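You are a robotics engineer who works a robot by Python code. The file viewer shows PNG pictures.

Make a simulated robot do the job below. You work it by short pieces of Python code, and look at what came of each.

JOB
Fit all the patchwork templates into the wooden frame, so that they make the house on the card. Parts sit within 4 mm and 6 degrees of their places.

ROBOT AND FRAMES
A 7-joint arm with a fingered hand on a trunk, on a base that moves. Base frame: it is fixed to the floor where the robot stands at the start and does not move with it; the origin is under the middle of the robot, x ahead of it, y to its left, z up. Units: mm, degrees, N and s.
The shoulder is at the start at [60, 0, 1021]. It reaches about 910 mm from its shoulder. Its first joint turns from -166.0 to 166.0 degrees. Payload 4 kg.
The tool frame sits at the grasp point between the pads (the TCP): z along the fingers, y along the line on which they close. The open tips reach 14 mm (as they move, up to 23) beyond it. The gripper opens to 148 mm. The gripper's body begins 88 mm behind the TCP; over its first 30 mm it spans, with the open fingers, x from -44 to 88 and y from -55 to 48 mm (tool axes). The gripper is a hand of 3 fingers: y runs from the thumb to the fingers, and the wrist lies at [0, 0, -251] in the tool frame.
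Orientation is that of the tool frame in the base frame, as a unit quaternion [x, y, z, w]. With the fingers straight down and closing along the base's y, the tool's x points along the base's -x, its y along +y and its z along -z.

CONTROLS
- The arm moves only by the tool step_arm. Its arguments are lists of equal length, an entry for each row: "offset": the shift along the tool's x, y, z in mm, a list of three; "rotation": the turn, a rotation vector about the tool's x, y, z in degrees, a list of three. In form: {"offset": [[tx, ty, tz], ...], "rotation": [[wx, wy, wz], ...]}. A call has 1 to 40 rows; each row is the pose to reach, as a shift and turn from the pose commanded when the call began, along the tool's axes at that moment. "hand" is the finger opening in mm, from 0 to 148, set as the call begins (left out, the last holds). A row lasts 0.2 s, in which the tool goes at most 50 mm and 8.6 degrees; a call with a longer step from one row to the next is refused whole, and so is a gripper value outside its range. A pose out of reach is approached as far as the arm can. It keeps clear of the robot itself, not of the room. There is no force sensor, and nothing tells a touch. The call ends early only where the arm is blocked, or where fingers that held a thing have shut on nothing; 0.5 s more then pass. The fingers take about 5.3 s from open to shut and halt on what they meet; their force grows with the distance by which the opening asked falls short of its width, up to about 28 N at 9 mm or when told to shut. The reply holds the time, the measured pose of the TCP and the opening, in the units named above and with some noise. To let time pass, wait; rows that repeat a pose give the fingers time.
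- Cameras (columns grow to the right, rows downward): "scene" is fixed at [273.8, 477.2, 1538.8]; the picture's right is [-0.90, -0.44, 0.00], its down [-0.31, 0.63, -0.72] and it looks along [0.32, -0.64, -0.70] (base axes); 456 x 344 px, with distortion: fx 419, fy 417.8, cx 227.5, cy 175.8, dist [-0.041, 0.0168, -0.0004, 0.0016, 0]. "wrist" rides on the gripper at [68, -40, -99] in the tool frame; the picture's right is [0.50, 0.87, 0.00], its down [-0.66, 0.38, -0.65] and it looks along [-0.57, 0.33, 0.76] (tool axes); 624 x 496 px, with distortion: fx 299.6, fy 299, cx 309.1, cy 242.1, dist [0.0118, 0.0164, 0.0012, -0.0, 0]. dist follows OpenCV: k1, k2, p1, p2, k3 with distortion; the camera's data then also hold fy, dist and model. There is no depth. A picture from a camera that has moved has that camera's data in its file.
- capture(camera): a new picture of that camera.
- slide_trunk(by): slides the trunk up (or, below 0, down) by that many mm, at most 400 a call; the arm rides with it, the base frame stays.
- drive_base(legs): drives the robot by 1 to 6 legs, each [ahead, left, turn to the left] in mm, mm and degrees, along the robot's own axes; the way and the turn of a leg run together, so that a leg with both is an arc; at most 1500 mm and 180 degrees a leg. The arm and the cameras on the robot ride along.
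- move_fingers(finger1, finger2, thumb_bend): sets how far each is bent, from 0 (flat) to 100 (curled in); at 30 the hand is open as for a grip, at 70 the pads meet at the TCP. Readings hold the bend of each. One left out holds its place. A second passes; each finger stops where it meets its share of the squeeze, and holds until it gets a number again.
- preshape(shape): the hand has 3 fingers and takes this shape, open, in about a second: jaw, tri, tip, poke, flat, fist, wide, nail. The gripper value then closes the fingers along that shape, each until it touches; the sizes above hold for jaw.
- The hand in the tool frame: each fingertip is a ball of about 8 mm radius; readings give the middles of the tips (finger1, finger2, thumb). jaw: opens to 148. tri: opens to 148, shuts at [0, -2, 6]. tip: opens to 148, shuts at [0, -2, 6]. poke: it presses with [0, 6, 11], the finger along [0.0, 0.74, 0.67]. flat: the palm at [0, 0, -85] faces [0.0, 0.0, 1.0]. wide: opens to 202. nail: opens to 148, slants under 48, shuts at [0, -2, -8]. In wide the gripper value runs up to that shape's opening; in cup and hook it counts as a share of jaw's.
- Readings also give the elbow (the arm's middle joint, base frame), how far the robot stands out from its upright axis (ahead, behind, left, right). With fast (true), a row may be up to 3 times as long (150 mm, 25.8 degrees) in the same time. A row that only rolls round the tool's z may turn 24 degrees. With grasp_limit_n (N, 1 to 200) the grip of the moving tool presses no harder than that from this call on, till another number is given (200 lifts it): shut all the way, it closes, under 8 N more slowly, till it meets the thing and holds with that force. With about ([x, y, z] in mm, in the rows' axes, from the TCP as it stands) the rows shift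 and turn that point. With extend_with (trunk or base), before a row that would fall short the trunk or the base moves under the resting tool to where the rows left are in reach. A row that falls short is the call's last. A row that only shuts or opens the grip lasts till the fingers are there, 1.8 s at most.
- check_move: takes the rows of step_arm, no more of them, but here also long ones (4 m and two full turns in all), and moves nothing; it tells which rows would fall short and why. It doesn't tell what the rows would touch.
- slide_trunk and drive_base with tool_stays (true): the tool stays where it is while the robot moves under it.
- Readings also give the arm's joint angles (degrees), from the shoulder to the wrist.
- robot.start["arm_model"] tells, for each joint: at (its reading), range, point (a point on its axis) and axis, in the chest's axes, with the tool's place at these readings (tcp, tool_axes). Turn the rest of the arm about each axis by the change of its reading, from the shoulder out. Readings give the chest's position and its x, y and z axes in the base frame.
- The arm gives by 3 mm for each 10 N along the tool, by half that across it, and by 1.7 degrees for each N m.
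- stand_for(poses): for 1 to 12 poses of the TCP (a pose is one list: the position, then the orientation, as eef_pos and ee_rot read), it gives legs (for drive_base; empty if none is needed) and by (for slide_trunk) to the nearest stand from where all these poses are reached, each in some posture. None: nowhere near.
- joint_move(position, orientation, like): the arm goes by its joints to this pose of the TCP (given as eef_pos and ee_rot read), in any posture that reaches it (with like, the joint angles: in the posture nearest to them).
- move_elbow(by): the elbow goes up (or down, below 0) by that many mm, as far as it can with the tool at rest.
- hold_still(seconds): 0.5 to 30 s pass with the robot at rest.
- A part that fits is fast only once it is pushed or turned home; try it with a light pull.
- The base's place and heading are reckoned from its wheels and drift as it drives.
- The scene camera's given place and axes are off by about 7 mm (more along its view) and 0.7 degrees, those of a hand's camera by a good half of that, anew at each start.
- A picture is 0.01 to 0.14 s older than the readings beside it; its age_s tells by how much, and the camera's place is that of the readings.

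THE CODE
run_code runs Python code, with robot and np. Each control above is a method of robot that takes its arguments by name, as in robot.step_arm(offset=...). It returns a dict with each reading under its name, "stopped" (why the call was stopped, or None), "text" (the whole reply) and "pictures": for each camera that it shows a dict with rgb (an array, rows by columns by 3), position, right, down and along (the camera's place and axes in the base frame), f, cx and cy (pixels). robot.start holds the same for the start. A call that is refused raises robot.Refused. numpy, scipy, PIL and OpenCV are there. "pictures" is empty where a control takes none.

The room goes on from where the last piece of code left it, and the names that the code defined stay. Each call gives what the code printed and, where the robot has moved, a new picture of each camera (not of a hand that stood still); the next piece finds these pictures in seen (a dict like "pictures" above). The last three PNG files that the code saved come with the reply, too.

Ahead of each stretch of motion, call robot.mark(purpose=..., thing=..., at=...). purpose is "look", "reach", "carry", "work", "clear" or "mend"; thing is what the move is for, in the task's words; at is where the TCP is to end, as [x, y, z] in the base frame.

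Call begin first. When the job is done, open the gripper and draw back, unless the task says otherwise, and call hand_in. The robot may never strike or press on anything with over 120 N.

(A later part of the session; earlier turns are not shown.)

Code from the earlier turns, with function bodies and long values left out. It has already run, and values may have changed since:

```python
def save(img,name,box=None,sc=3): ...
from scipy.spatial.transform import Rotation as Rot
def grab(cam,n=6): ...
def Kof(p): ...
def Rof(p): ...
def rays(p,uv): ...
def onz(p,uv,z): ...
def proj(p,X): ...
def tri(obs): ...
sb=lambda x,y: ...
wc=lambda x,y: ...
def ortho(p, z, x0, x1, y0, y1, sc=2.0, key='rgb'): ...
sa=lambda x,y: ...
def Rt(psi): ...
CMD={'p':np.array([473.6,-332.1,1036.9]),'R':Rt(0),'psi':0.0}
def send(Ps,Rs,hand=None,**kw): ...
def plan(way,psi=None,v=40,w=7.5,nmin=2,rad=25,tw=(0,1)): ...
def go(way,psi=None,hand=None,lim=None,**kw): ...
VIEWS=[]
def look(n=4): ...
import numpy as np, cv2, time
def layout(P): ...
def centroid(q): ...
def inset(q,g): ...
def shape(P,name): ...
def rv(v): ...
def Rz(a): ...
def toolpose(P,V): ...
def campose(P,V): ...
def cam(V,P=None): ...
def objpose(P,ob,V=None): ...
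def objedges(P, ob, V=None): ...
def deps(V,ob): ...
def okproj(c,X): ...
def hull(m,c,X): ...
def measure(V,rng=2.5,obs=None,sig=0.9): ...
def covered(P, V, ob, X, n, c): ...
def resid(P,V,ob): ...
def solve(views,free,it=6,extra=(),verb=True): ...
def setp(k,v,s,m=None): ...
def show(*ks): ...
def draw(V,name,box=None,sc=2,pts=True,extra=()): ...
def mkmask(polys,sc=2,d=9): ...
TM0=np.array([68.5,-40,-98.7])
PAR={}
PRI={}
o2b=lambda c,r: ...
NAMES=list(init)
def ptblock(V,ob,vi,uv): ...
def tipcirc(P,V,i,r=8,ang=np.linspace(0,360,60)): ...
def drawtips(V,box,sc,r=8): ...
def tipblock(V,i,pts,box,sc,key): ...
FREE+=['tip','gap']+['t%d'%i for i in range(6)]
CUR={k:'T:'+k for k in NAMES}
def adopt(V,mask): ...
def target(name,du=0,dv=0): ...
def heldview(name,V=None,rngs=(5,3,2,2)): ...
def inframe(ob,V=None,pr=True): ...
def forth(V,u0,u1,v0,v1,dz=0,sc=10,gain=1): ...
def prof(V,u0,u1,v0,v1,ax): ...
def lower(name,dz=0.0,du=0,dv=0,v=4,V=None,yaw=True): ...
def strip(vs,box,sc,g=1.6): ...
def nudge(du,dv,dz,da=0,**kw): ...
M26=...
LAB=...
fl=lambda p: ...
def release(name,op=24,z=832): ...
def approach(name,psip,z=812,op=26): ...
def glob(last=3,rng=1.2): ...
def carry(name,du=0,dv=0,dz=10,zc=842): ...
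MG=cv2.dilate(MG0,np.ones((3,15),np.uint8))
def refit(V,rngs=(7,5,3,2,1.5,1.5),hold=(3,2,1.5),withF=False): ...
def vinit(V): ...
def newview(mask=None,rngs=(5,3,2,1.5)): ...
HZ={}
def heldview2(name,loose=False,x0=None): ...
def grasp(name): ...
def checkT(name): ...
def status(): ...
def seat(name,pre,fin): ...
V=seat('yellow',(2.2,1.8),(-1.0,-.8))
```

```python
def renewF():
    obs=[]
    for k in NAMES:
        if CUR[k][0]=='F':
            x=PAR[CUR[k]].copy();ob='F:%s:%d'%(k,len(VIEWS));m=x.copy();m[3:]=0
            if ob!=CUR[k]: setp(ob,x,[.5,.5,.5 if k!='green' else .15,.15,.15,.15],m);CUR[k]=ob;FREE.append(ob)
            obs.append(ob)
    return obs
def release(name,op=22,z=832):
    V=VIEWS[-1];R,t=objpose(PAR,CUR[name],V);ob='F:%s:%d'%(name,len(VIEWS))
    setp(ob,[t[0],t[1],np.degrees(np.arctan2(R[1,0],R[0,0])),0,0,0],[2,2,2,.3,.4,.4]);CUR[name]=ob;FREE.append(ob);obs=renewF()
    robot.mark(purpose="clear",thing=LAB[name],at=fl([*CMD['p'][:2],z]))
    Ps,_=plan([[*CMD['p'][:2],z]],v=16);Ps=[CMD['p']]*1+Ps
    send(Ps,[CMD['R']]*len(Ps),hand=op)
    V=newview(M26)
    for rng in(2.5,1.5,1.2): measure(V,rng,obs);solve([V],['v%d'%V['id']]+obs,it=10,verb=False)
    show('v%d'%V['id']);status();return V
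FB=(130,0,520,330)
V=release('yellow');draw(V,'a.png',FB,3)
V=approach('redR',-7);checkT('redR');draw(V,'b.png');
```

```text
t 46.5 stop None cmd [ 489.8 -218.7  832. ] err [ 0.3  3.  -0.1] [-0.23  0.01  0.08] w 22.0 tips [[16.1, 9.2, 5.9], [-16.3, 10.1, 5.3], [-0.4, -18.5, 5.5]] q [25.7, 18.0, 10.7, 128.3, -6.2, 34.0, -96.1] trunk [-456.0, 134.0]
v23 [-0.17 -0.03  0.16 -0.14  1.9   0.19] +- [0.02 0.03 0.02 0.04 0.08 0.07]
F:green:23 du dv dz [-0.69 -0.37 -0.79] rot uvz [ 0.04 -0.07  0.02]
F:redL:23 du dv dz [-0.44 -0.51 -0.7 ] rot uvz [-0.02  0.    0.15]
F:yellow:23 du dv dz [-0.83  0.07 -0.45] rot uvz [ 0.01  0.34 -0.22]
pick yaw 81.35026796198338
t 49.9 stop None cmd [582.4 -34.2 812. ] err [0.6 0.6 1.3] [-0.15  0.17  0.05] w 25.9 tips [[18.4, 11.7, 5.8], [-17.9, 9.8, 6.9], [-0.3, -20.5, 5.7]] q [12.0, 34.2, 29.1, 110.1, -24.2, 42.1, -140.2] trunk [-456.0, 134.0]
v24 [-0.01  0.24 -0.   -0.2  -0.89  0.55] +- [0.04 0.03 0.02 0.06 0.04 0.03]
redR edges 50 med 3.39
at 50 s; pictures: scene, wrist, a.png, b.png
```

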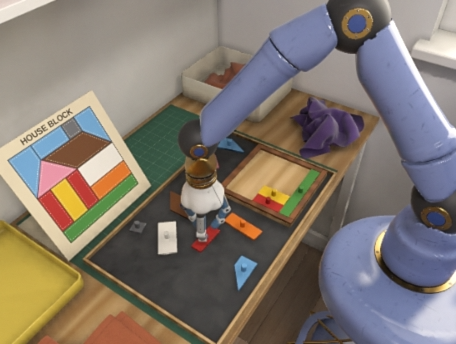

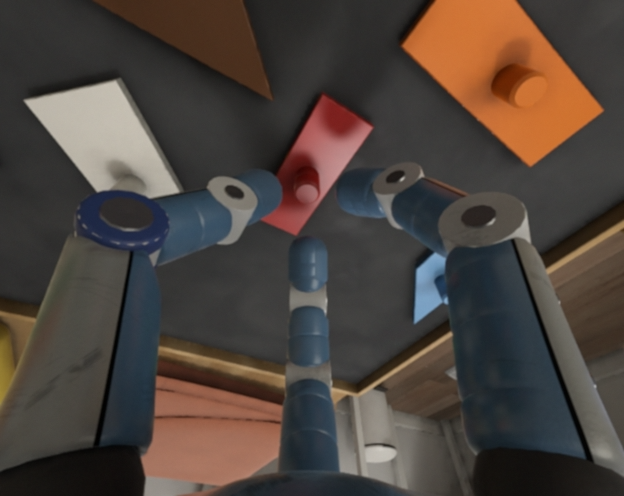

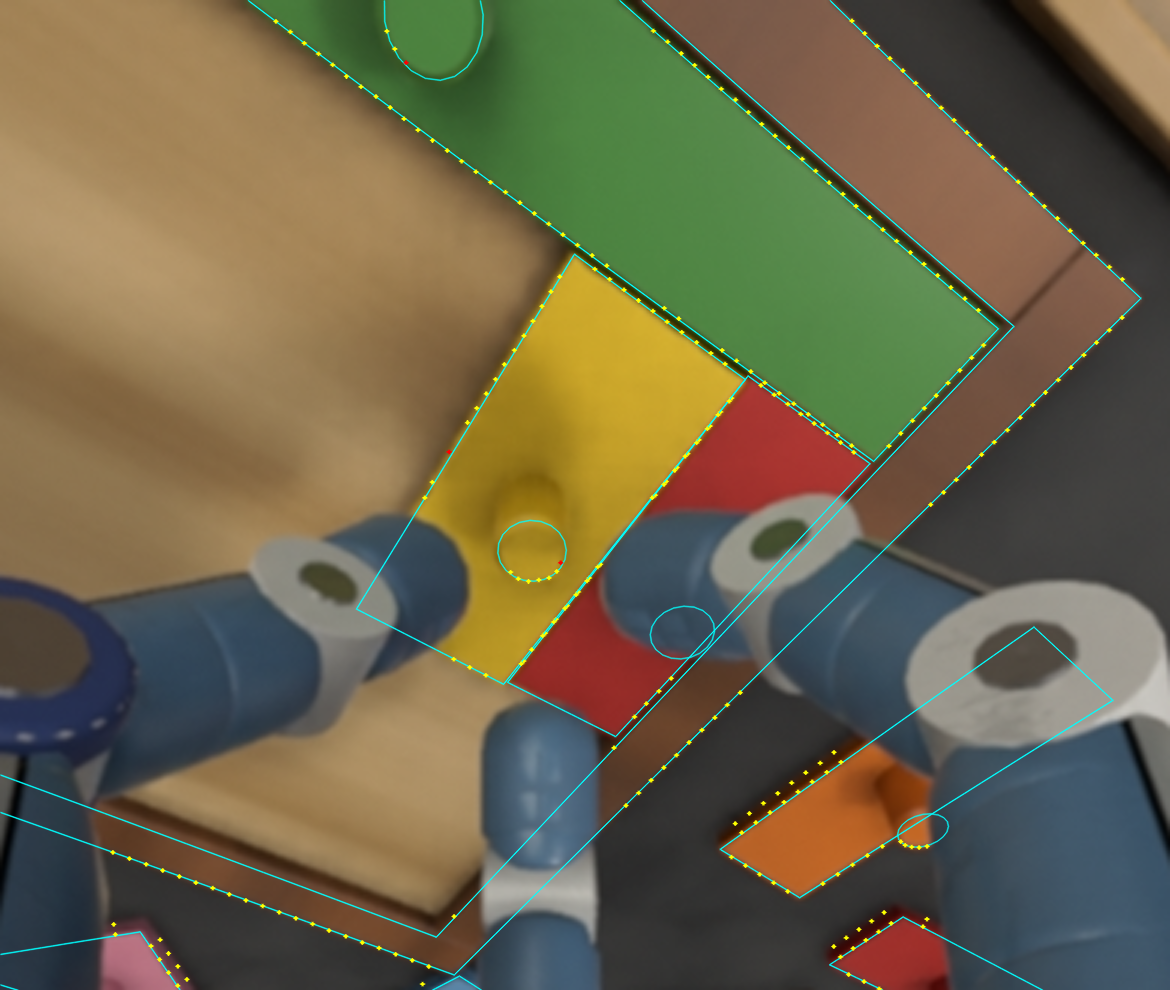

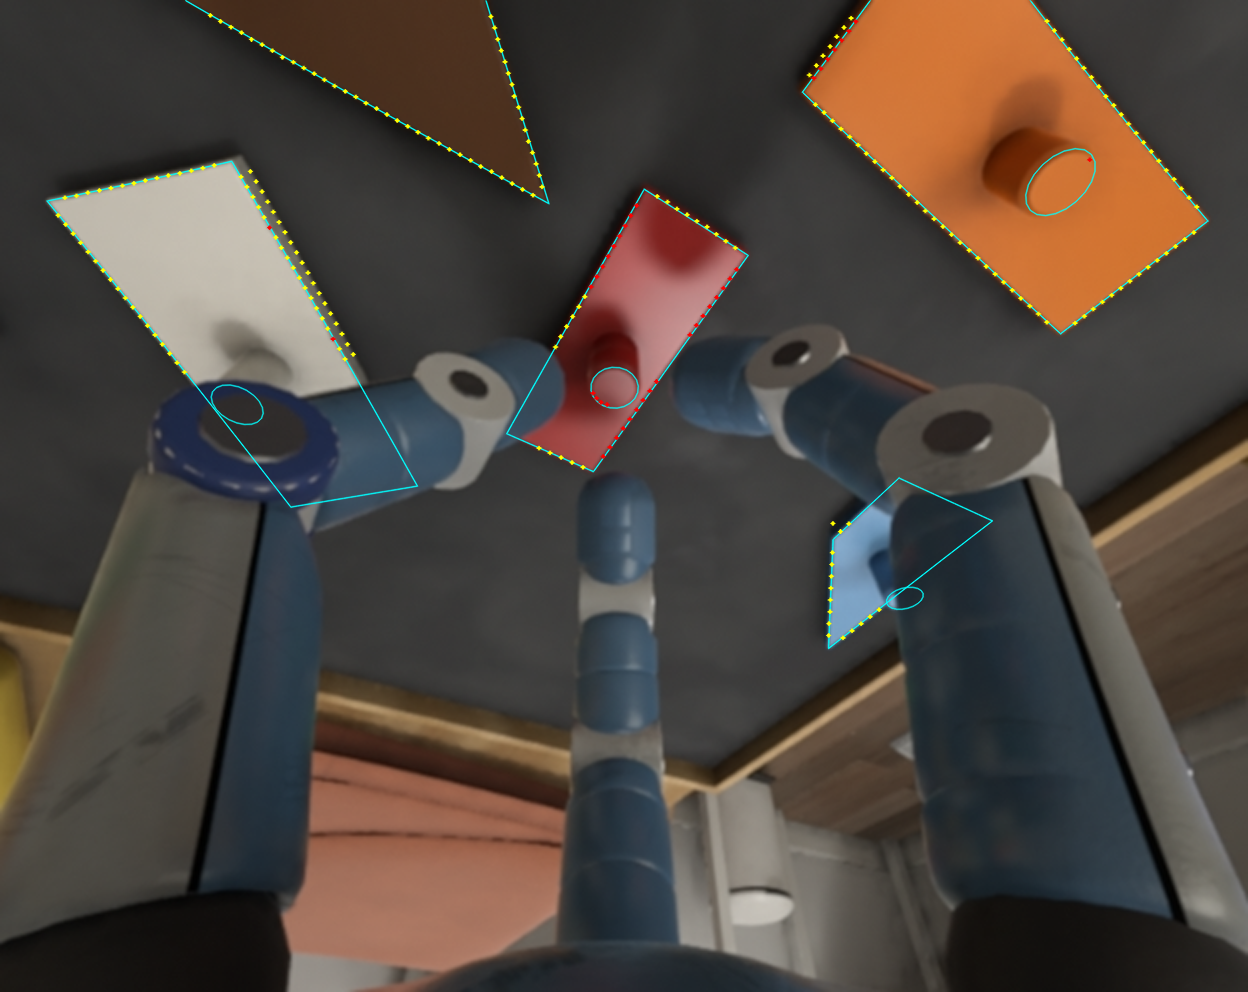

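```python
VIEWS[22]['obs'].pop('F:redL:16',None)
t=time.time();glob(1,1.5);glob(1,1.5);print(time.time()-t);show('mount','zt','lay','gap','frame','fdim','zf')
if checkT('redR'):
    G=grasp('redR');V=carry('redR',1.5,1.5);draw(G,'a.png');draw(V,'b.png',FB,3);
```

```text
n 7799 med|r| 0.46 out 0.01
n 7798 med|r| 0.46 out 0.01
4.559753179550171
mount [ 0.27  0.2   0.01 -5.22  3.59  3.24] +- [0.03 0.04 0.04 0.18 0.16 0.15]
zt [770.92] +- [0.2]
lay [179.98  27.89  61.71  89.98  44.69 109.88 140.17  25.98  57.89  99.96 149.88] +- [0.05 0.05 0.06 0.06 0.11 0.12 0.07 0.03 0.05 0.05 0.06]
gap [0.38] +- [0.02]
frame [ 511.1  -266.7   -97.06] +- [0.23 0.2  0.05]
fdim [ 91.72 104.15 782.96   4.  ] +- [0.06 0.07 0.21 2.  ]
zf [782.75] +- [0.26]
redR edges 50 med 2.18
at 50 s; pictures: none, as the robot has not moved
```

```python
def edgeres(V,ob):
    if ob not in V['obs']: return
    r=resid(PAR,V,ob);o=V['obs'][ob];print(V.get('id'),ob,[(int(e),int((o[0]==e).sum()),round(float(np.median((r*o[2])[o[0]==e])),2)) for e in np.unique(o[0]) if e<4])
for V in VIEWS:
    if V['id'] in(2,3,4,5,24): edgeres(V,'T:redR')
for V in VIEWS[10:12]: edgeres(V,'T:redL');edgeres(V,'T:yellow')
for V in VIEWS[17:19]: edgeres(V,'T:yellow')
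draw(VIEWS[24],'a.png',(240,80,390,250),7,pts=False);
```

```text
2 T:redR [(0, 4, -0.25), (1, 7, 0.05), (2, 4, 0.15), (3, 3, 0.12)]
3 T:redR [(0, 6, 0.01), (3, 11, -0.06)]
4 T:redR [(1, 6, 0.16), (3, 12, 0.38)]
5 T:redR [(1, 10, 0.12), (3, 19, 0.37)]
24 T:redR [(0, 9, 0.08), (1, 15, -0.52), (2, 5, -0.02), (3, 17, -0.88)]
10 T:redL [(0, 9, 0.5), (1, 15, -0.23), (2, 5, 0.26), (3, 15, -0.13)]
10 T:yellow [(0, 12, 0.07), (1, 18, -0.02), (3, 2, 0.23)]
11 T:redL [(0, 10, 0.74), (1, 12, -0.02), (2, 7, 0.03), (3, 6, -0.08)]
11 T:yellow [(0, 14, 0.15), (1, 20, 0.0), (2, 6, 0.01)]
17 T:yellow [(0, 11, -0.37), (1, 15, -0.23), (2, 6, -0.08), (3, 13, -0.04)]
18 T:yellow [(0, 12, 0.03), (1, 12, -0.05), (2, 6, 0.01), (3, 5, -0.06)]
at 50 s; pictures: a.png
```

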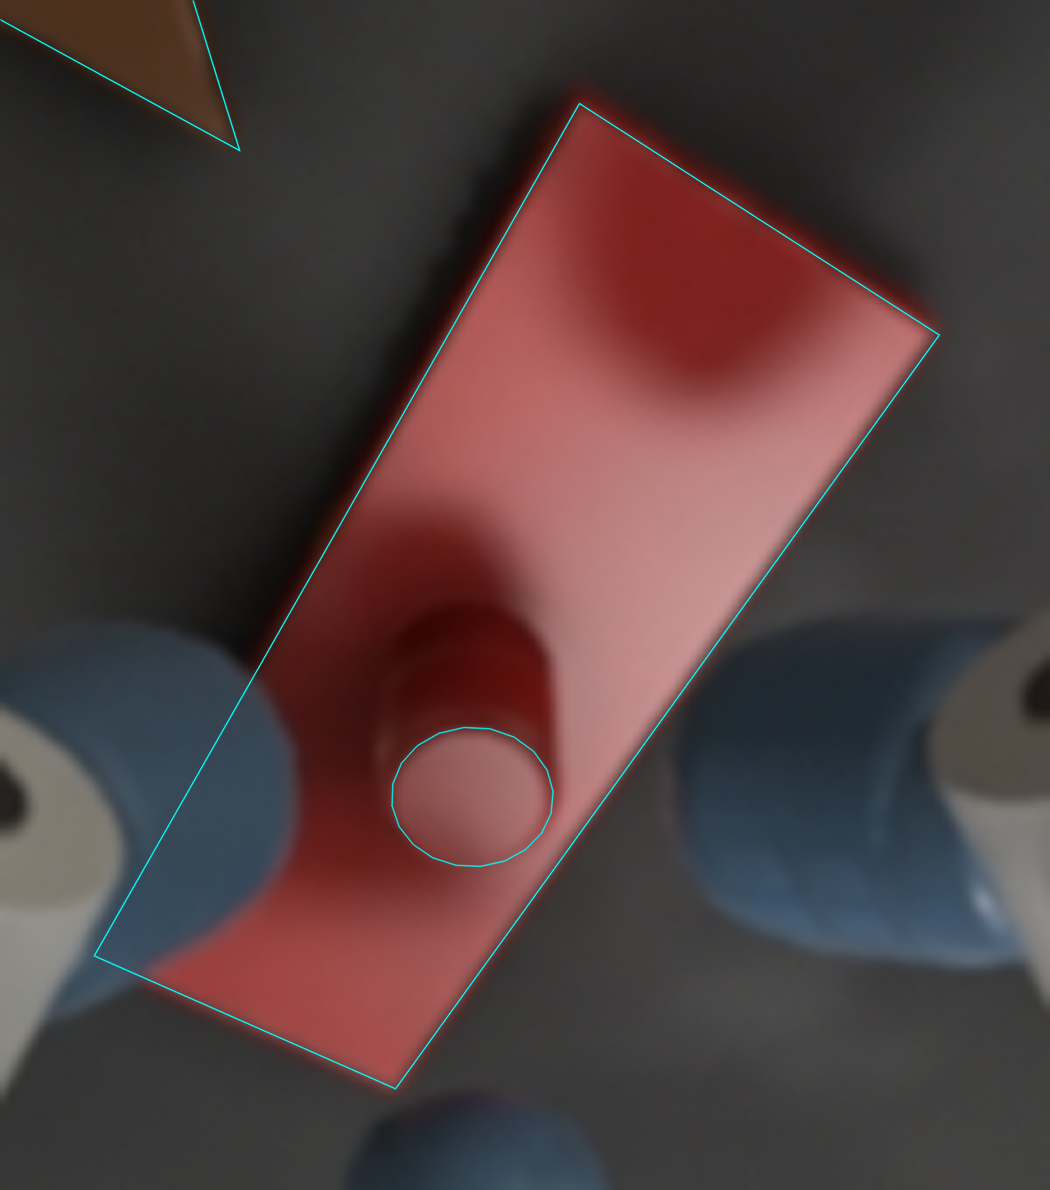

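```python
def checkT(name):
    V=VIEWS[-1];ob=CUR[name]
    if ob not in V['obs']: return False
    r=resid(PAR,V,ob);ne=len(set(V['obs'][ob][0])&{0,1,2,3});print(name,'edges',len(r),ne,'med',np.median(abs(r)).round(2));return len(r)>15 and ne>=3 and np.median(abs(r))<3
G=grasp('redR');V=carry('redR',1.5,1.5);draw(G,'a.png',(200,60,440,290),4);draw(V,'b.png',FB,3);
```

```text
t 51.4 stop None cmd [582.5 -33.9 787.5] err [ 1.  -1.4  0.9] [-0.15  0.17  0.05] w 25.9 tips [[18.4, 11.7, 5.8], [-17.9, 9.8, 6.9], [-0.3, -20.5, 5.7]] q [10.5, 37.2, 27.4, 110.3, -26.3, 39.0, -138.5] trunk [-456.0, 134.0]
off [ 0.68 -0.82  0.07]
t 53.2 stop None cmd [582.  -33.2 787.5] err [ 1.1 -0.9 -0.2] [-0.15  0.17  0.05] w 9.7 tips [[10.4, 6.1, 4.3], [-9.6, 5.8, 4.7], [0.5, -10.5, 4.8]] q [10.4, 37.2, 27.3, 110.3, -26.3, 39.0, -138.3] trunk [-456.0, 134.0]
v26 [-0.07  0.26  0.04  0.96 -0.68  0.13] +- [0.06 0.04 0.02 0.04 0.02 0.04]
H:redR:26 [  0.25   0.43 -91.37 -16.39  -0.14  -1.08] +- [0.1  0.17 0.36 0.13 0.58 0.29]
lift at grip 0.28928213040603623
t 57.0 stop None cmd [ 487.  -251.4  809.4] err [0.6 0.5 0.8] [ 0.12  0.11 -0.15] w 9.7 tips [[10.4, 6.1, 4.3], [-9.6, 5.8, 4.7], [0.5, -10.5, 4.8]] q [29.5, 22.2, 8.8, 127.1, -6.2, 31.2, -100.1] trunk [-456.0, 134.0]
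v27 [ 0.12  0.05 -0.19 -0.01  0.57  1.67] +- [0.02 0.02 0.01 0.02 0.04 0.03]
H:redR:27 [  0.34   0.35 -91.12 -16.23  -0.11  -1.09] +- [0.09 0.19 0.38 0.14 0.67 0.23]
H:redR:27 du dv dz [ 0.98  1.49 11.84] rot uvz [1.03 0.03 0.06]
at 57 s; pictures: scene, wrist, a.png, b.png
```

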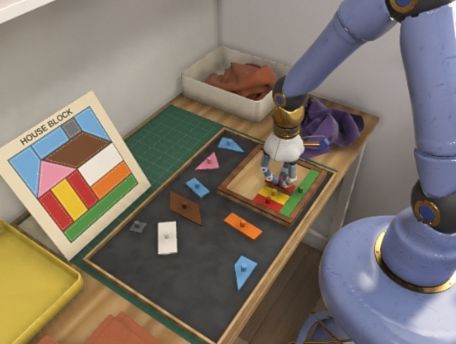

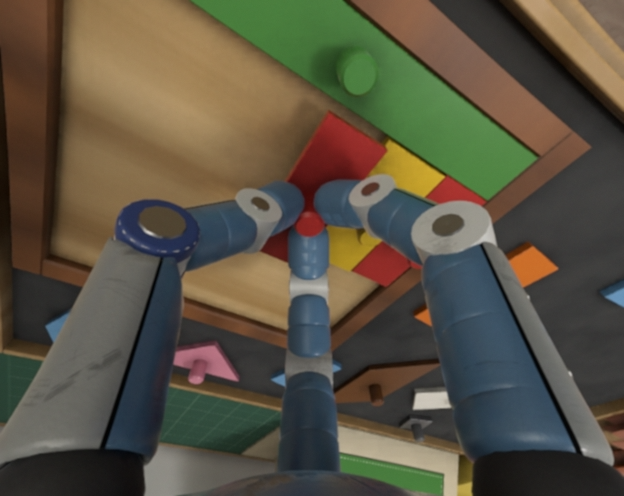

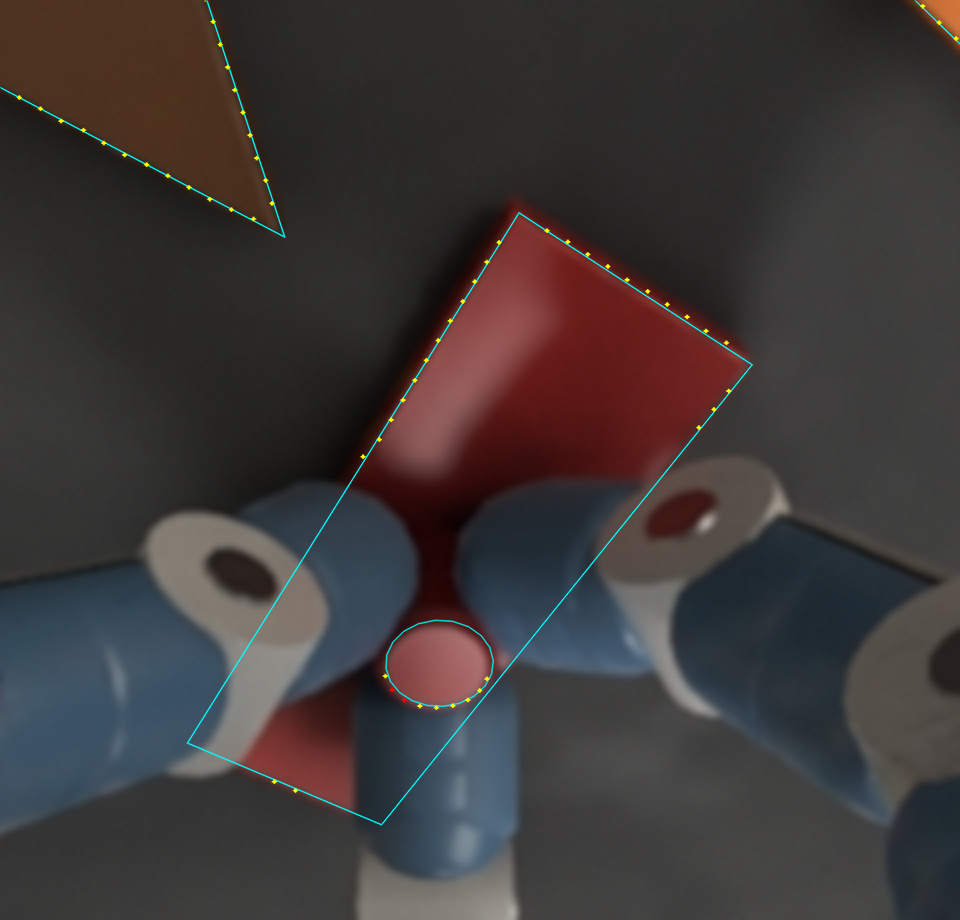

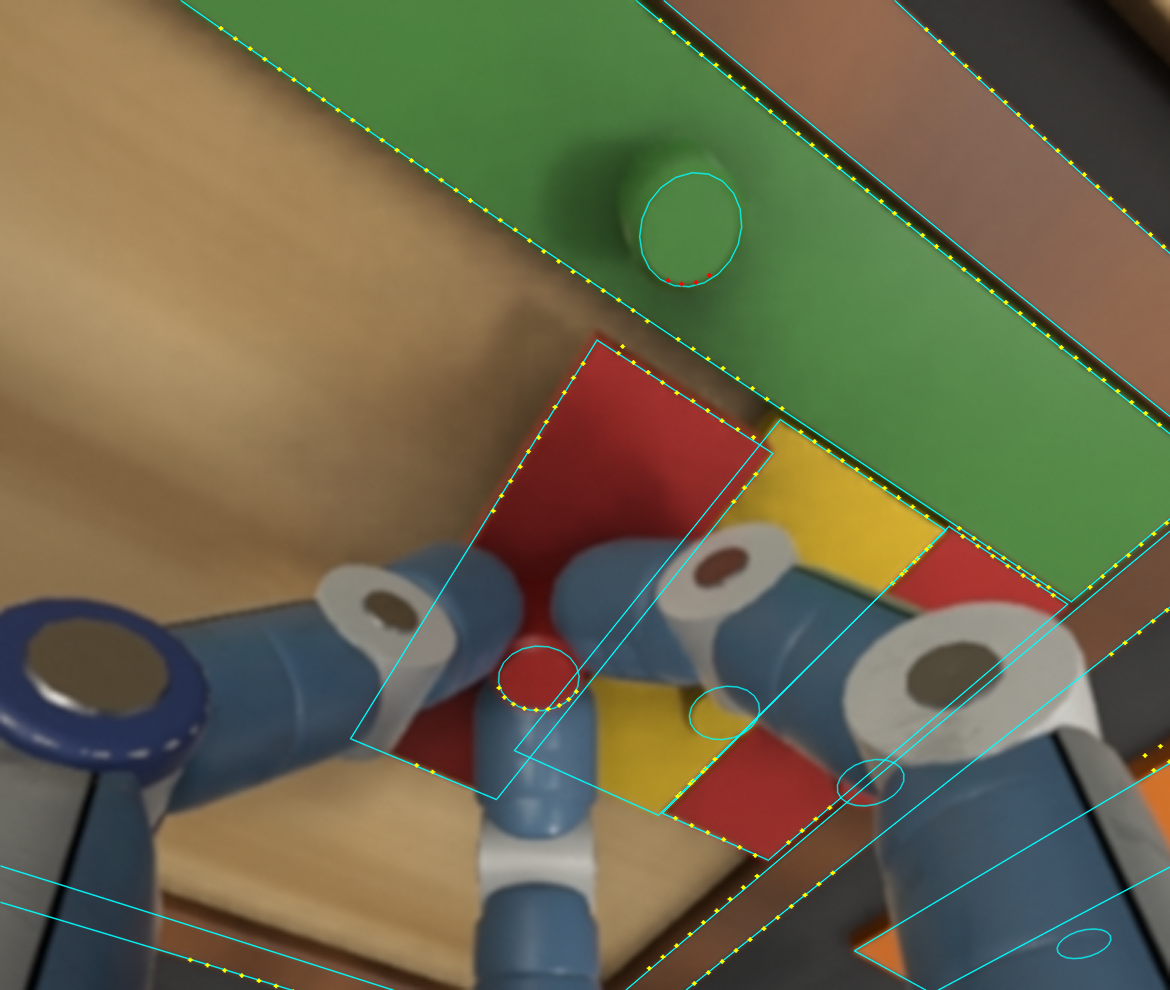

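```python
def lower(name,dz=0.0,du=0,dv=0,v=4,V=None,yaw=True,k=.55):
    V=V or VIEWS[-1];d,e=inframe(CUR[name],V,False);Rf,_=objpose(PAR,'frame')
    end=CMD['p']+Rf@(np.array([du,dv,dz])-d)+k*(PAR['v%d'%V['id']][3:]-[-.2,0,.3]);way=[end]
    if d[2]>7.5 and dz<5.5: way=[end+[0,0,6.3-dz],end]
    return go(way,psi=CMD['psi']-(e[2] if yaw else 0),v=v,rad=1)
V=seat('redR',(.8,1.3),(-2.0,-1.2));draw(V,'a.png',FB,3);
```

```text
t 58.3 stop None cmd [ 487.  -250.9  798.9] err [ 1.   0.3 -1. ] [-0.11  0.01  0.02] w 9.7 tips [[10.4, 6.1, 4.3], [-9.6, 5.8, 4.7], [0.5, -10.5, 4.8]] q [29.0, 23.9, 8.4, 127.4, -6.8, 29.2, -99.5] trunk [-456.0, 134.0]
v28 [ 0.08  0.01 -0.06 -0.    0.41  0.31] +- [0.02 0.01 0.01 0.01 0.03 0.02]
H:redR:28 [  0.5    0.42 -90.91 -16.38  -0.18  -0.9 ] +- [0.09 0.18 0.37 0.14 0.65 0.24]
H:redR:28 du dv dz [ 0.57  1.57 -0.16] rot uvz [ 0.88 -0.08  0.34]
t 59.0 stop None cmd [ 484.5 -248.   798.5] err [-0.1 -0.2  0.5] [-0.12 -0.11  0.29] w 9.7 tips [[10.4, 6.1, 4.3], [-9.6, 5.8, 4.7], [0.5, -10.5, 4.8]] q [28.9, 23.6, 8.5, 127.9, -6.8, 29.0, -99.3] trunk [-456.0, 134.0]
v29 [ 0.05 -0.04  0.19  0.48 -0.32  0.99] +- [0.02 0.01 0.01 0.01 0.03 0.02]
H:redR:29 [  0.61   0.51 -90.87 -16.41   0.39  -0.82] +- [0.08 0.2  0.37 0.14 0.82 0.24]
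H:redR:29 du dv dz [-1.43 -0.51  0.15] rot uvz [0.84 0.46 0.36]
at 59 s; pictures: scene, wrist, a.png
```

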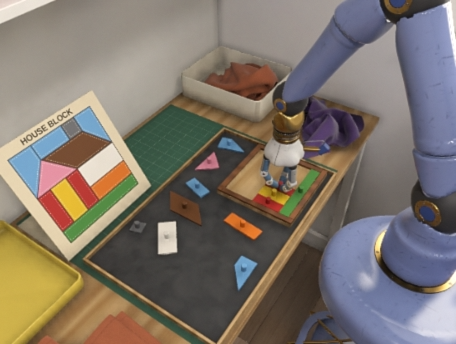

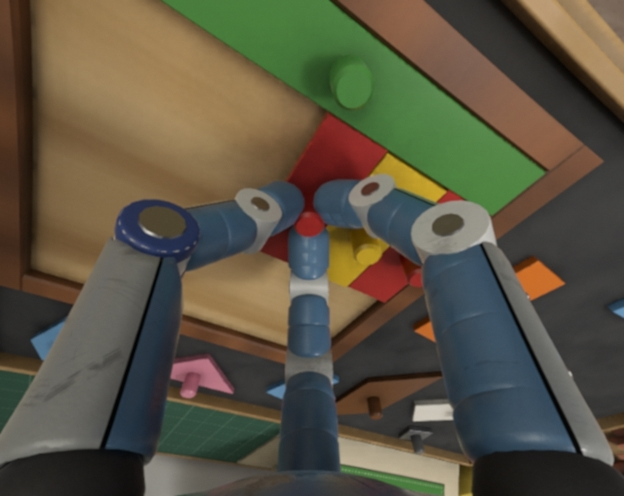

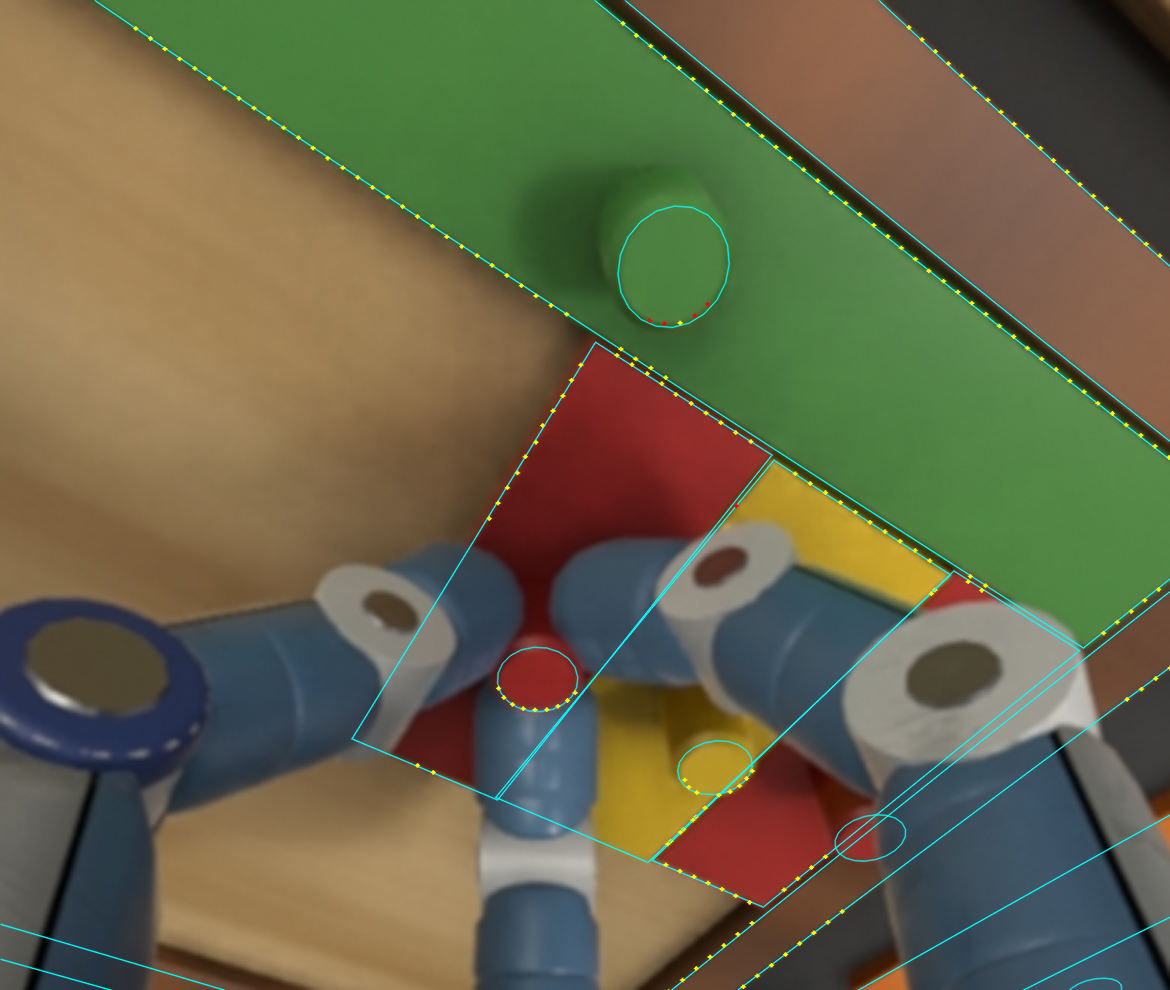

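```python
V=release('redR');draw(V,'a.png',FB,3)
V=approach('orange',-7);glob(1,1.5)
if checkT('orange'):
    G=grasp('orange');V=carry('orange',-.8,1.5);draw(G,'b.png',(130,60,480,320),3);draw(V,'c.png',(100,0,520,330),3)
else: draw(V,'b.png')
```

```text
t 61.3 stop None cmd [ 484.5 -248.   832. ] err [-0.1 -0.7  1.5] [-0.12 -0.11  0.29] w 21.6 tips [[15.8, 9.0, 5.6], [-15.5, 8.5, 6.2], [-0.2, -18.9, 5.9]] q [30.2, 18.5, 9.7, 127.2, -5.3, 34.7, -100.8] trunk [-456.0, 134.0]
v30 [ 0.06  0.02  0.22 -0.45 -0.56  1.43] +- [0.02 0.02 0.02 0.03 0.05 0.04]
F:green:30 du dv dz [-0.23 -0.5  -0.22] rot uvz [0.01 0.21 0.03]
F:redL:30 du dv dz [-0.21 -0.73 -0.25] rot uvz [-0.05  0.02  0.09]
F:yellow:30 du dv dz [-1.03 -0.12 -0.21] rot uvz [ 0.01 -0.01 -0.23]
F:redR:30 du dv dz [-1.41 -0.61 -0.13] rot uvz [-0.05  0.15  0.93]
pick yaw 76.91548416551953
t 64.6 stop None cmd [ 521.9 -104.1  812. ] err [0.1 1.9 0.5] [-0.05  0.25  0.26] w 26.0 tips [[18.2, 10.3, 6.0], [-17.9, 10.3, 5.7], [0.4, -21.2, 5.5]] q [23.1, 25.9, 29.7, 124.8, -22.4, 34.6, -144.3] trunk [-456.0, 134.0]
v31 [0.04 0.31 0.21 0.56 1.34 0.03] +- [0.03 0.03 0.02 0.05 0.02 0.04]
n 10382 med|r| 0.46 out 0.01
orange edges 75 4 med 0.6
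t 66.3 stop None cmd [ 521.7 -104.5  787.5] err [0.1 0.9 1. ] [0.02 0.16 0.17] w 26.0 tips [[18.2, 10.3, 6.0], [-17.9, 10.3, 5.7], [0.4, -21.2, 5.5]] q [19.7, 28.7, 25.6, 125.3, -23.9, 30.8, -143.1] trunk [-456.0, 134.0]
off [0.11 0.63 0.71]
t 68.6 stop None cmd [ 521.7 -104.5  787.5] err [0.1 0.8 1.1] [0.02 0.16 0.17] w 8.3 tips [[11.0, 7.3, 4.0], [-9.3, 4.9, 4.5], [0.6, -9.7, 4.6]] q [19.7, 28.7, 25.6, 125.3, -23.9, 30.8, -143.0] trunk [-456.0, 134.0]
v33 [0.02 0.23 0.1  0.41 0.94 0.88] +- [0.03 0.03 0.01 0.07 0.02 0.05]
H:orange:33 [ -0.36   1.87 -92.01 -16.99   0.05  -1.22] +- [0.07 0.04 0.12 0.11 0.22 0.3 ]
lift at grip 0.6609922260399799
t 72.2 stop None cmd [ 459.6 -306.7  809.9] err [ 0.7 -0.1  0.3] [-0.01 -0.11 -0.01] w 8.4 tips [[11.4, 5.8, 4.6], [-8.5, 5.6, 5.2], [0.2, -8.3, 5.4]] q [38.3, 22.2, 7.6, 127.1, -5.6, 31.0, -111.4] trunk [-456.0, 134.0]
v34 [-0.09 -0.1  -0.    0.47 -0.77  0.27] +- [0.03 0.02 0.02 0.05 0.03 0.07]
H:orange:34 [ -0.56   1.71 -91.78 -16.8   -0.51  -1.79] +- [0.1  0.04 0.19 0.15 0.32 0.33]
H:orange:34 du dv dz [ 0.09  1.89 10.46] rot uvz [ 1.91 -0.53  0.23]
at 72 s; pictures: scene, wrist, a.png, b.png, c.png
```

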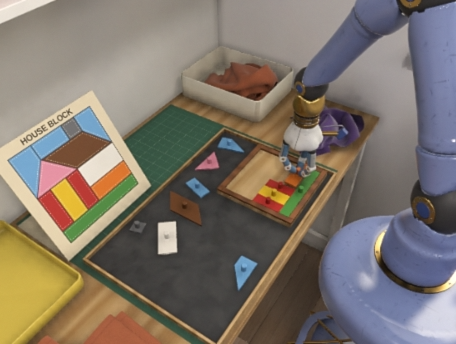

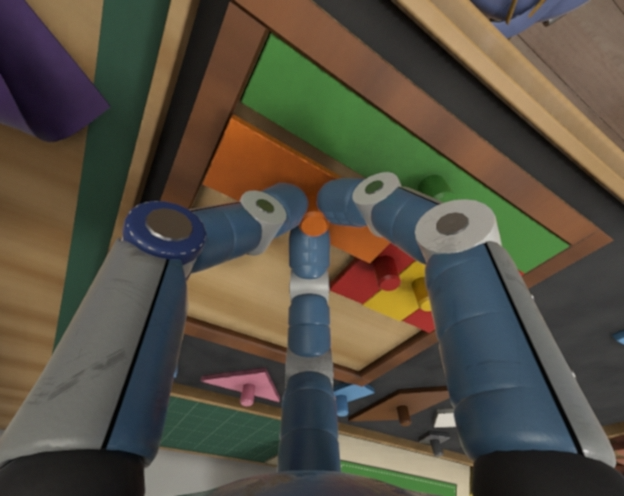

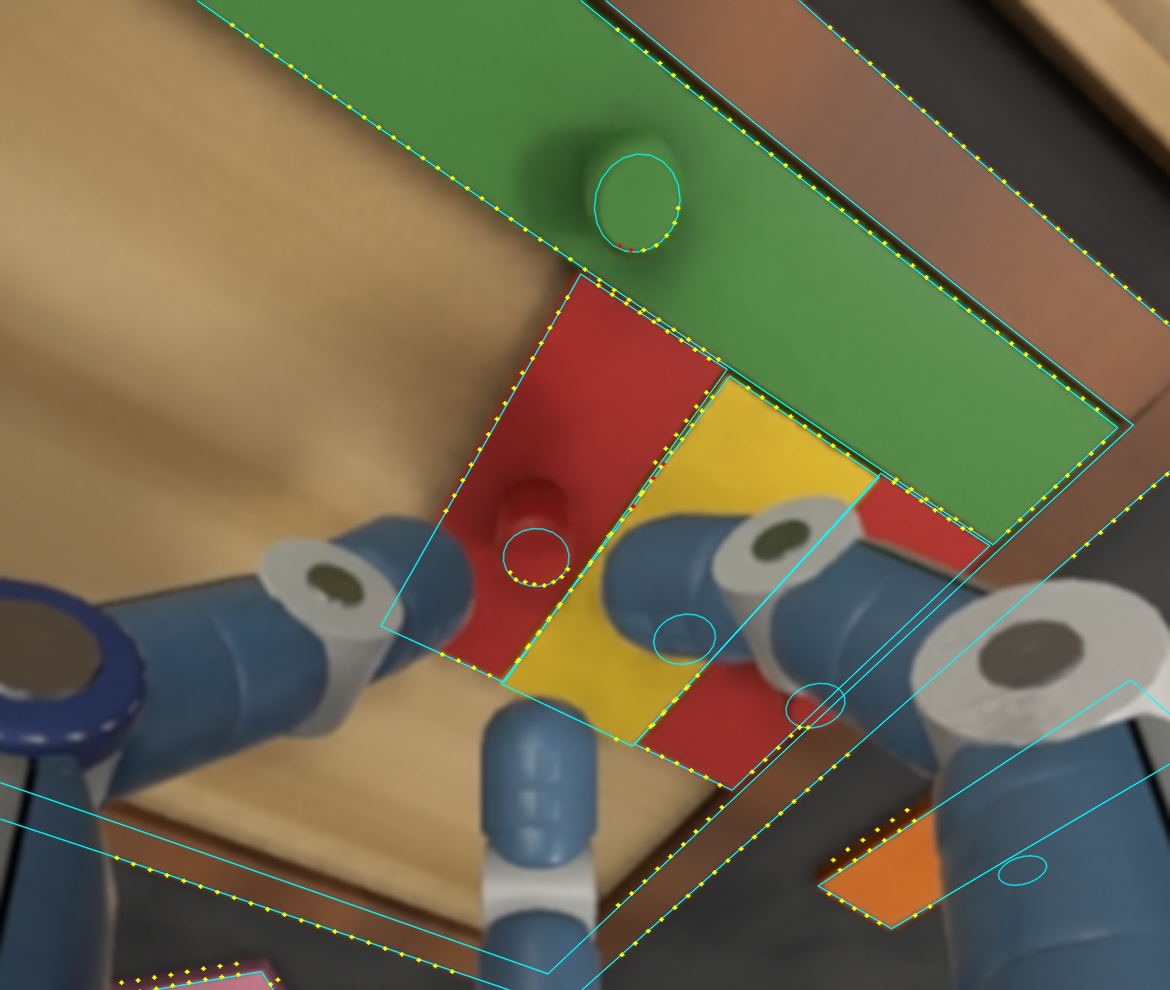

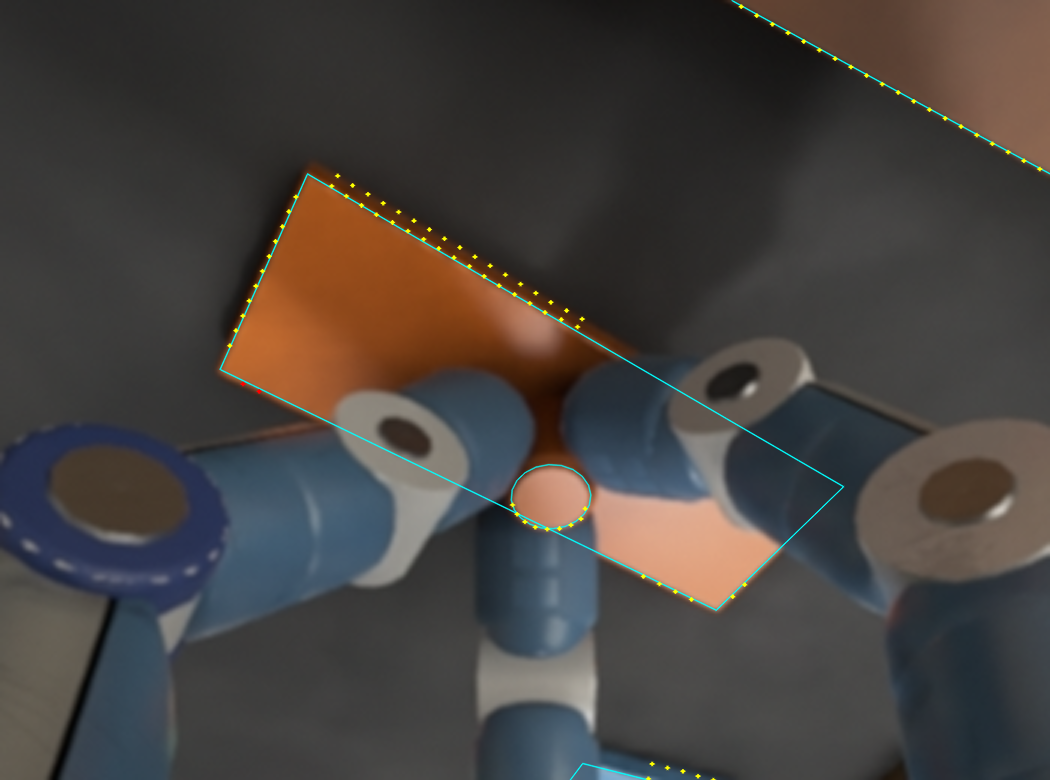

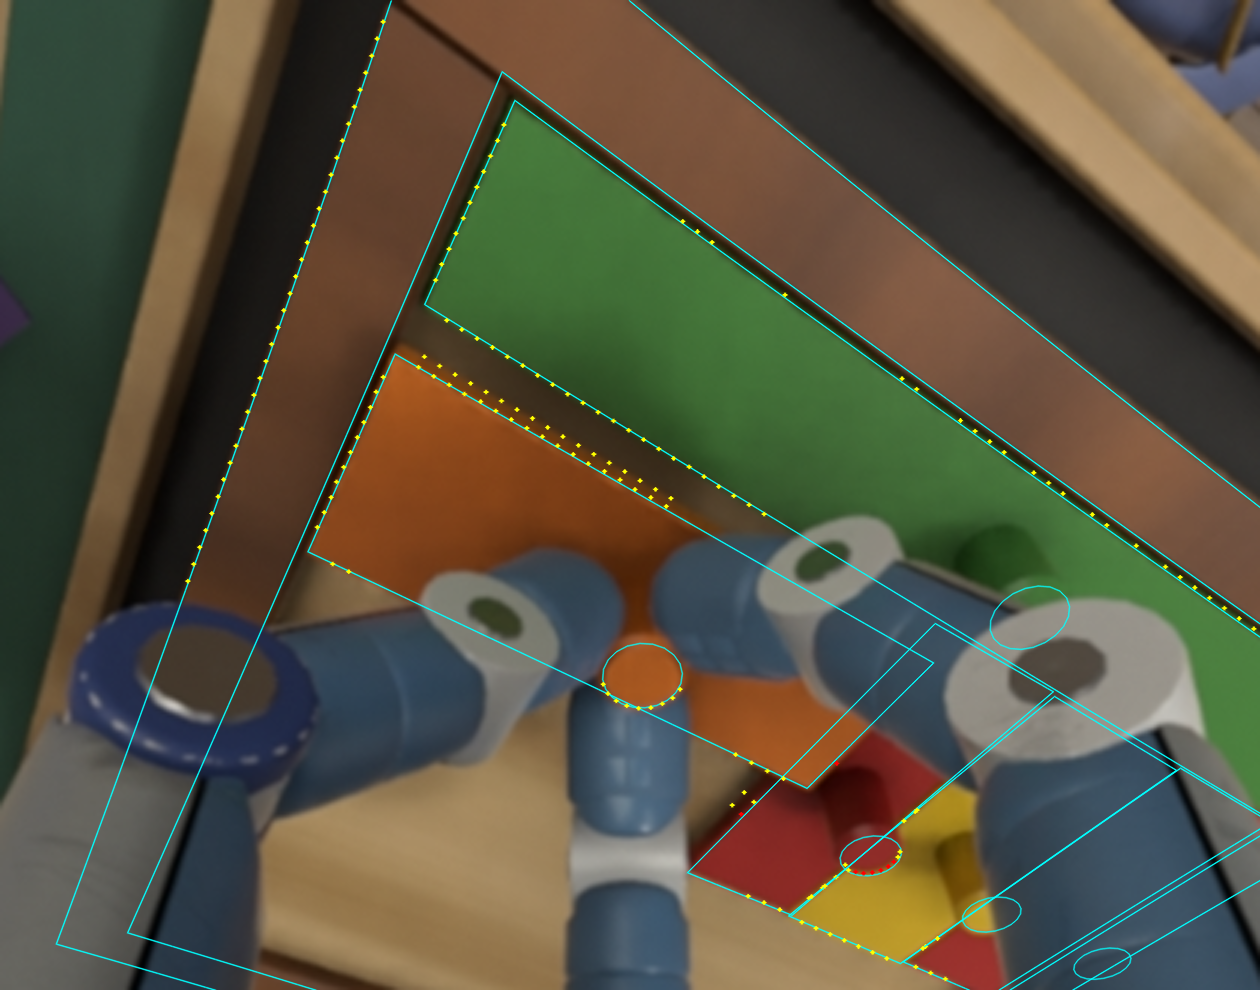

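```python
V=seat('orange',(-.45,1.3),(-.5,-1.7));draw(V,'a.png',(100,0,520,330),3);
```

```text
t 73.4 stop None cmd [ 459.4 -306.5  800. ] err [2.2 2.1 0.1] [-0.01 -0.11  0.22] w 8.2 tips [[11.1, 6.3, 4.8], [-8.5, 5.6, 5.2], [0.2, -8.3, 5.4]] q [37.8, 23.6, 7.3, 127.3, -6.0, 29.3, -110.8] trunk [-456.0, 134.0]
v35 [-0.08 -0.1   0.27  1.44  0.88  0.47] +- [0.02 0.02 0.02 0.05 0.03 0.06]
H:orange:35 [ -0.53   1.86 -91.97 -16.74  -0.4   -1.74] +- [0.09 0.04 0.14 0.14 0.24 0.33]
H:orange:35 du dv dz [-1.98  2.51  0.84] rot uvz [ 1.87 -0.41  0.08]
t 74.1 stop None cmd [ 455.1 -307.5  798.7] err [3.3 0.5 1.4] [-0.01 -0.23  0.28] w 8.2 tips [[11.1, 6.3, 4.8], [-8.5, 5.6, 5.2], [0.2, -8.3, 5.4]] q [38.5, 23.4, 7.4, 127.7, -6.0, 29.0, -111.5] trunk [-456.0, 134.0]
v36 [-0.08 -0.15  0.4   2.53 -0.64  1.28] +- [0.02 0.02 0.03 0.07 0.03 0.06]
H:orange:36 [ -0.4    2.06 -92.14 -16.81  -0.18  -1.56] +- [0.09 0.04 0.15 0.13 0.24 0.33]
H:orange:36 du dv dz [ 0.67 -0.29  0.24] rot uvz [ 1.72 -0.17 -0.01]
at 74 s; pictures: scene, wrist, a.png
```

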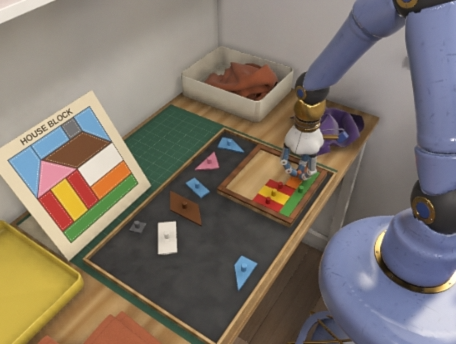

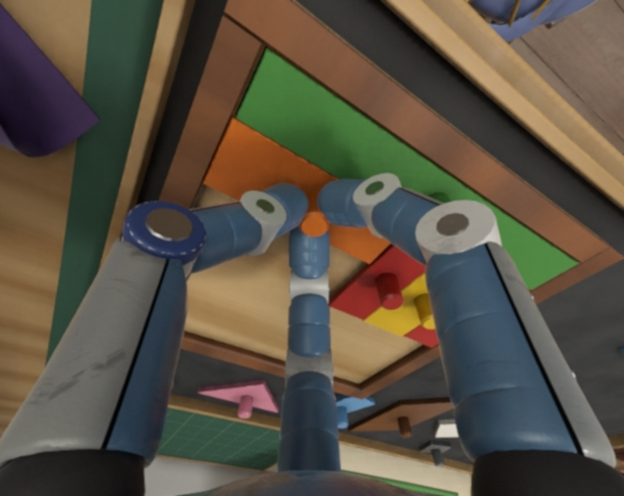

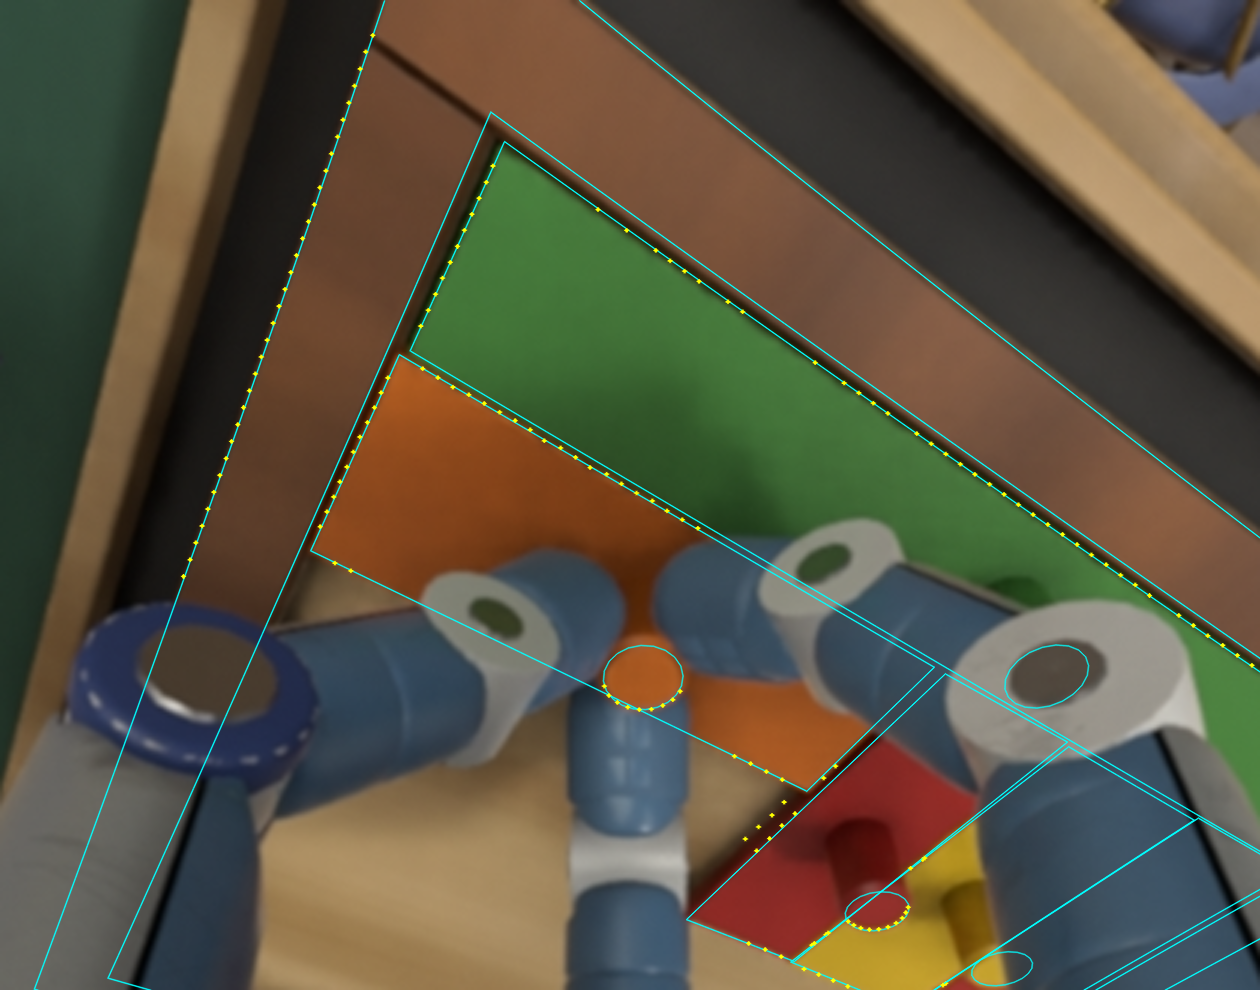

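```python
FB=(100,0,520,340)
V=release('orange');draw(V,'a.png',FB,3)
V=approach('white',-7);glob(1,1.5)
if checkT('white'):
    G=grasp('white');V=carry('white',-.8,1.0);draw(G,'b.png',(130,60,480,320),3);draw(V,'c.png',FB,3)
else: draw(V,'b.png')
```

```text
t 76.2 stop None cmd [ 455.1 -307.5  832. ] err [-0.4 -0.5  1.1] [-0.01 -0.23  0.28] w 21.6 tips [[17.0, 10.2, 5.7], [-16.8, 9.8, 5.5], [-0.4, -19.1, 6.1]] q [39.6, 18.4, 8.4, 127.2, -4.7, 34.4, -112.7] trunk [-456.0, 134.0]
v37 [-0.15 -0.18  0.31  0.28 -0.65  0.98] +- [0.02 0.02 0.03 0.17 0.05 0.1 ]
F:green:37 du dv dz [-0.41 -0.65 -0.17] rot uvz [ 0.07 -0.14  0.15]
F:redL:37 du dv dz [-0.32 -0.73 -0.28] rot uvz [-0.    0.   -0.17]
F:yellow:37 du dv dz [-1.05  0.22 -0.26] rot uvz [-0.02  0.01 -0.26]
F:redR:37 du dv dz [-1.42 -0.68 -0.28] rot uvz [0.03 0.02 0.63]
F:orange:37 du dv dz [ 0.59 -0.69 -0.35] rot uvz [ 0.1  -0.07  0.19]
pick yaw 33.13010121343393
t 79.2 stop None cmd [663.6   2.8 812. ] err [ 1.1  1.8 -1. ] [-0.28  0.15 -0.14] w 25.1 tips [[17.6, 11.4, 5.8], [-19.7, 10.6, 6.8], [0.4, -21.3, 5.6]] q [-0.3, 44.3, 20.1, 87.9, -18.2, 51.3, -96.6] trunk [-456.0, 134.0]
v38 [-0.41  0.17  0.03 -0.24  2.13 -1.03] +- [0.09 0.09 0.04 0.09 0.07 0.13]
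n 12476 med|r| 0.47 out 0.01
white edges 74 4 med 0.54
t 80.7 stop None cmd [663.8   2.2 787.6] err [ 1.7 -0.4 -0.2] [-0.25  0.04 -0.14] w 25.1 tips [[17.6, 11.4, 5.8], [-19.7, 10.6, 6.8], [0.4, -21.3, 5.6]] q [-0.4, 46.5, 19.4, 88.3, -19.0, 48.7, -96.2] trunk [-456.0, 134.0]
off [0.41 0.03 1.24]
t 81.9 stop None cmd [663.5   2.2 786.6] err [0.4 0.  0.6] [-0.25  0.04 -0.14] w 8.5 tips [[9.1, 4.9, 6.1], [-10.1, 5.5, 6.3], [0.3, -12.1, 6.4]] q [-0.4, 46.5, 19.4, 88.5, -19.0, 48.4, -96.2] trunk [-456.0, 134.0]
v40 [-0.27  0.04 -0.08 -0.37  0.51  1.04] +- [0.1  0.1  0.08 0.13 0.06 0.22]
H:white:40 [  0.61  -0.32 -90.16 -16.58   0.13  -0.03] +- [0.07 0.03 0.1  0.09 0.18 0.31]
lift at grip 0.5842860154151595
t 85.3 stop None cmd [ 495.  -308.9  809.2] err [-0.5  0.1  0.5] [ 0.1  -0.24 -0.09] w 8.2 tips [[8.5, 5.0, 6.2], [-9.3, 6.4, 4.8], [0.3, -12.1, 6.4]] q [36.0, 25.7, 7.9, 121.0, -6.1, 33.5, -106.9] trunk [-456.0, 134.0]
v41 [-0.08 -0.22  0.05 -1.39 -0.    0.18] +- [0.02 0.01 0.02 0.02 0.03 0.04]
H:white:41 [  0.54  -0.47 -88.87 -16.34   0.22  -0.76] +- [0.08 0.03 0.1  0.1  0.18 0.34]
H:white:41 du dv dz [-0.46 -0.39 10.41] rot uvz [0.99 0.15 1.34]
at 85 s; pictures: scene, wrist, a.png, b.png, c.png
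```

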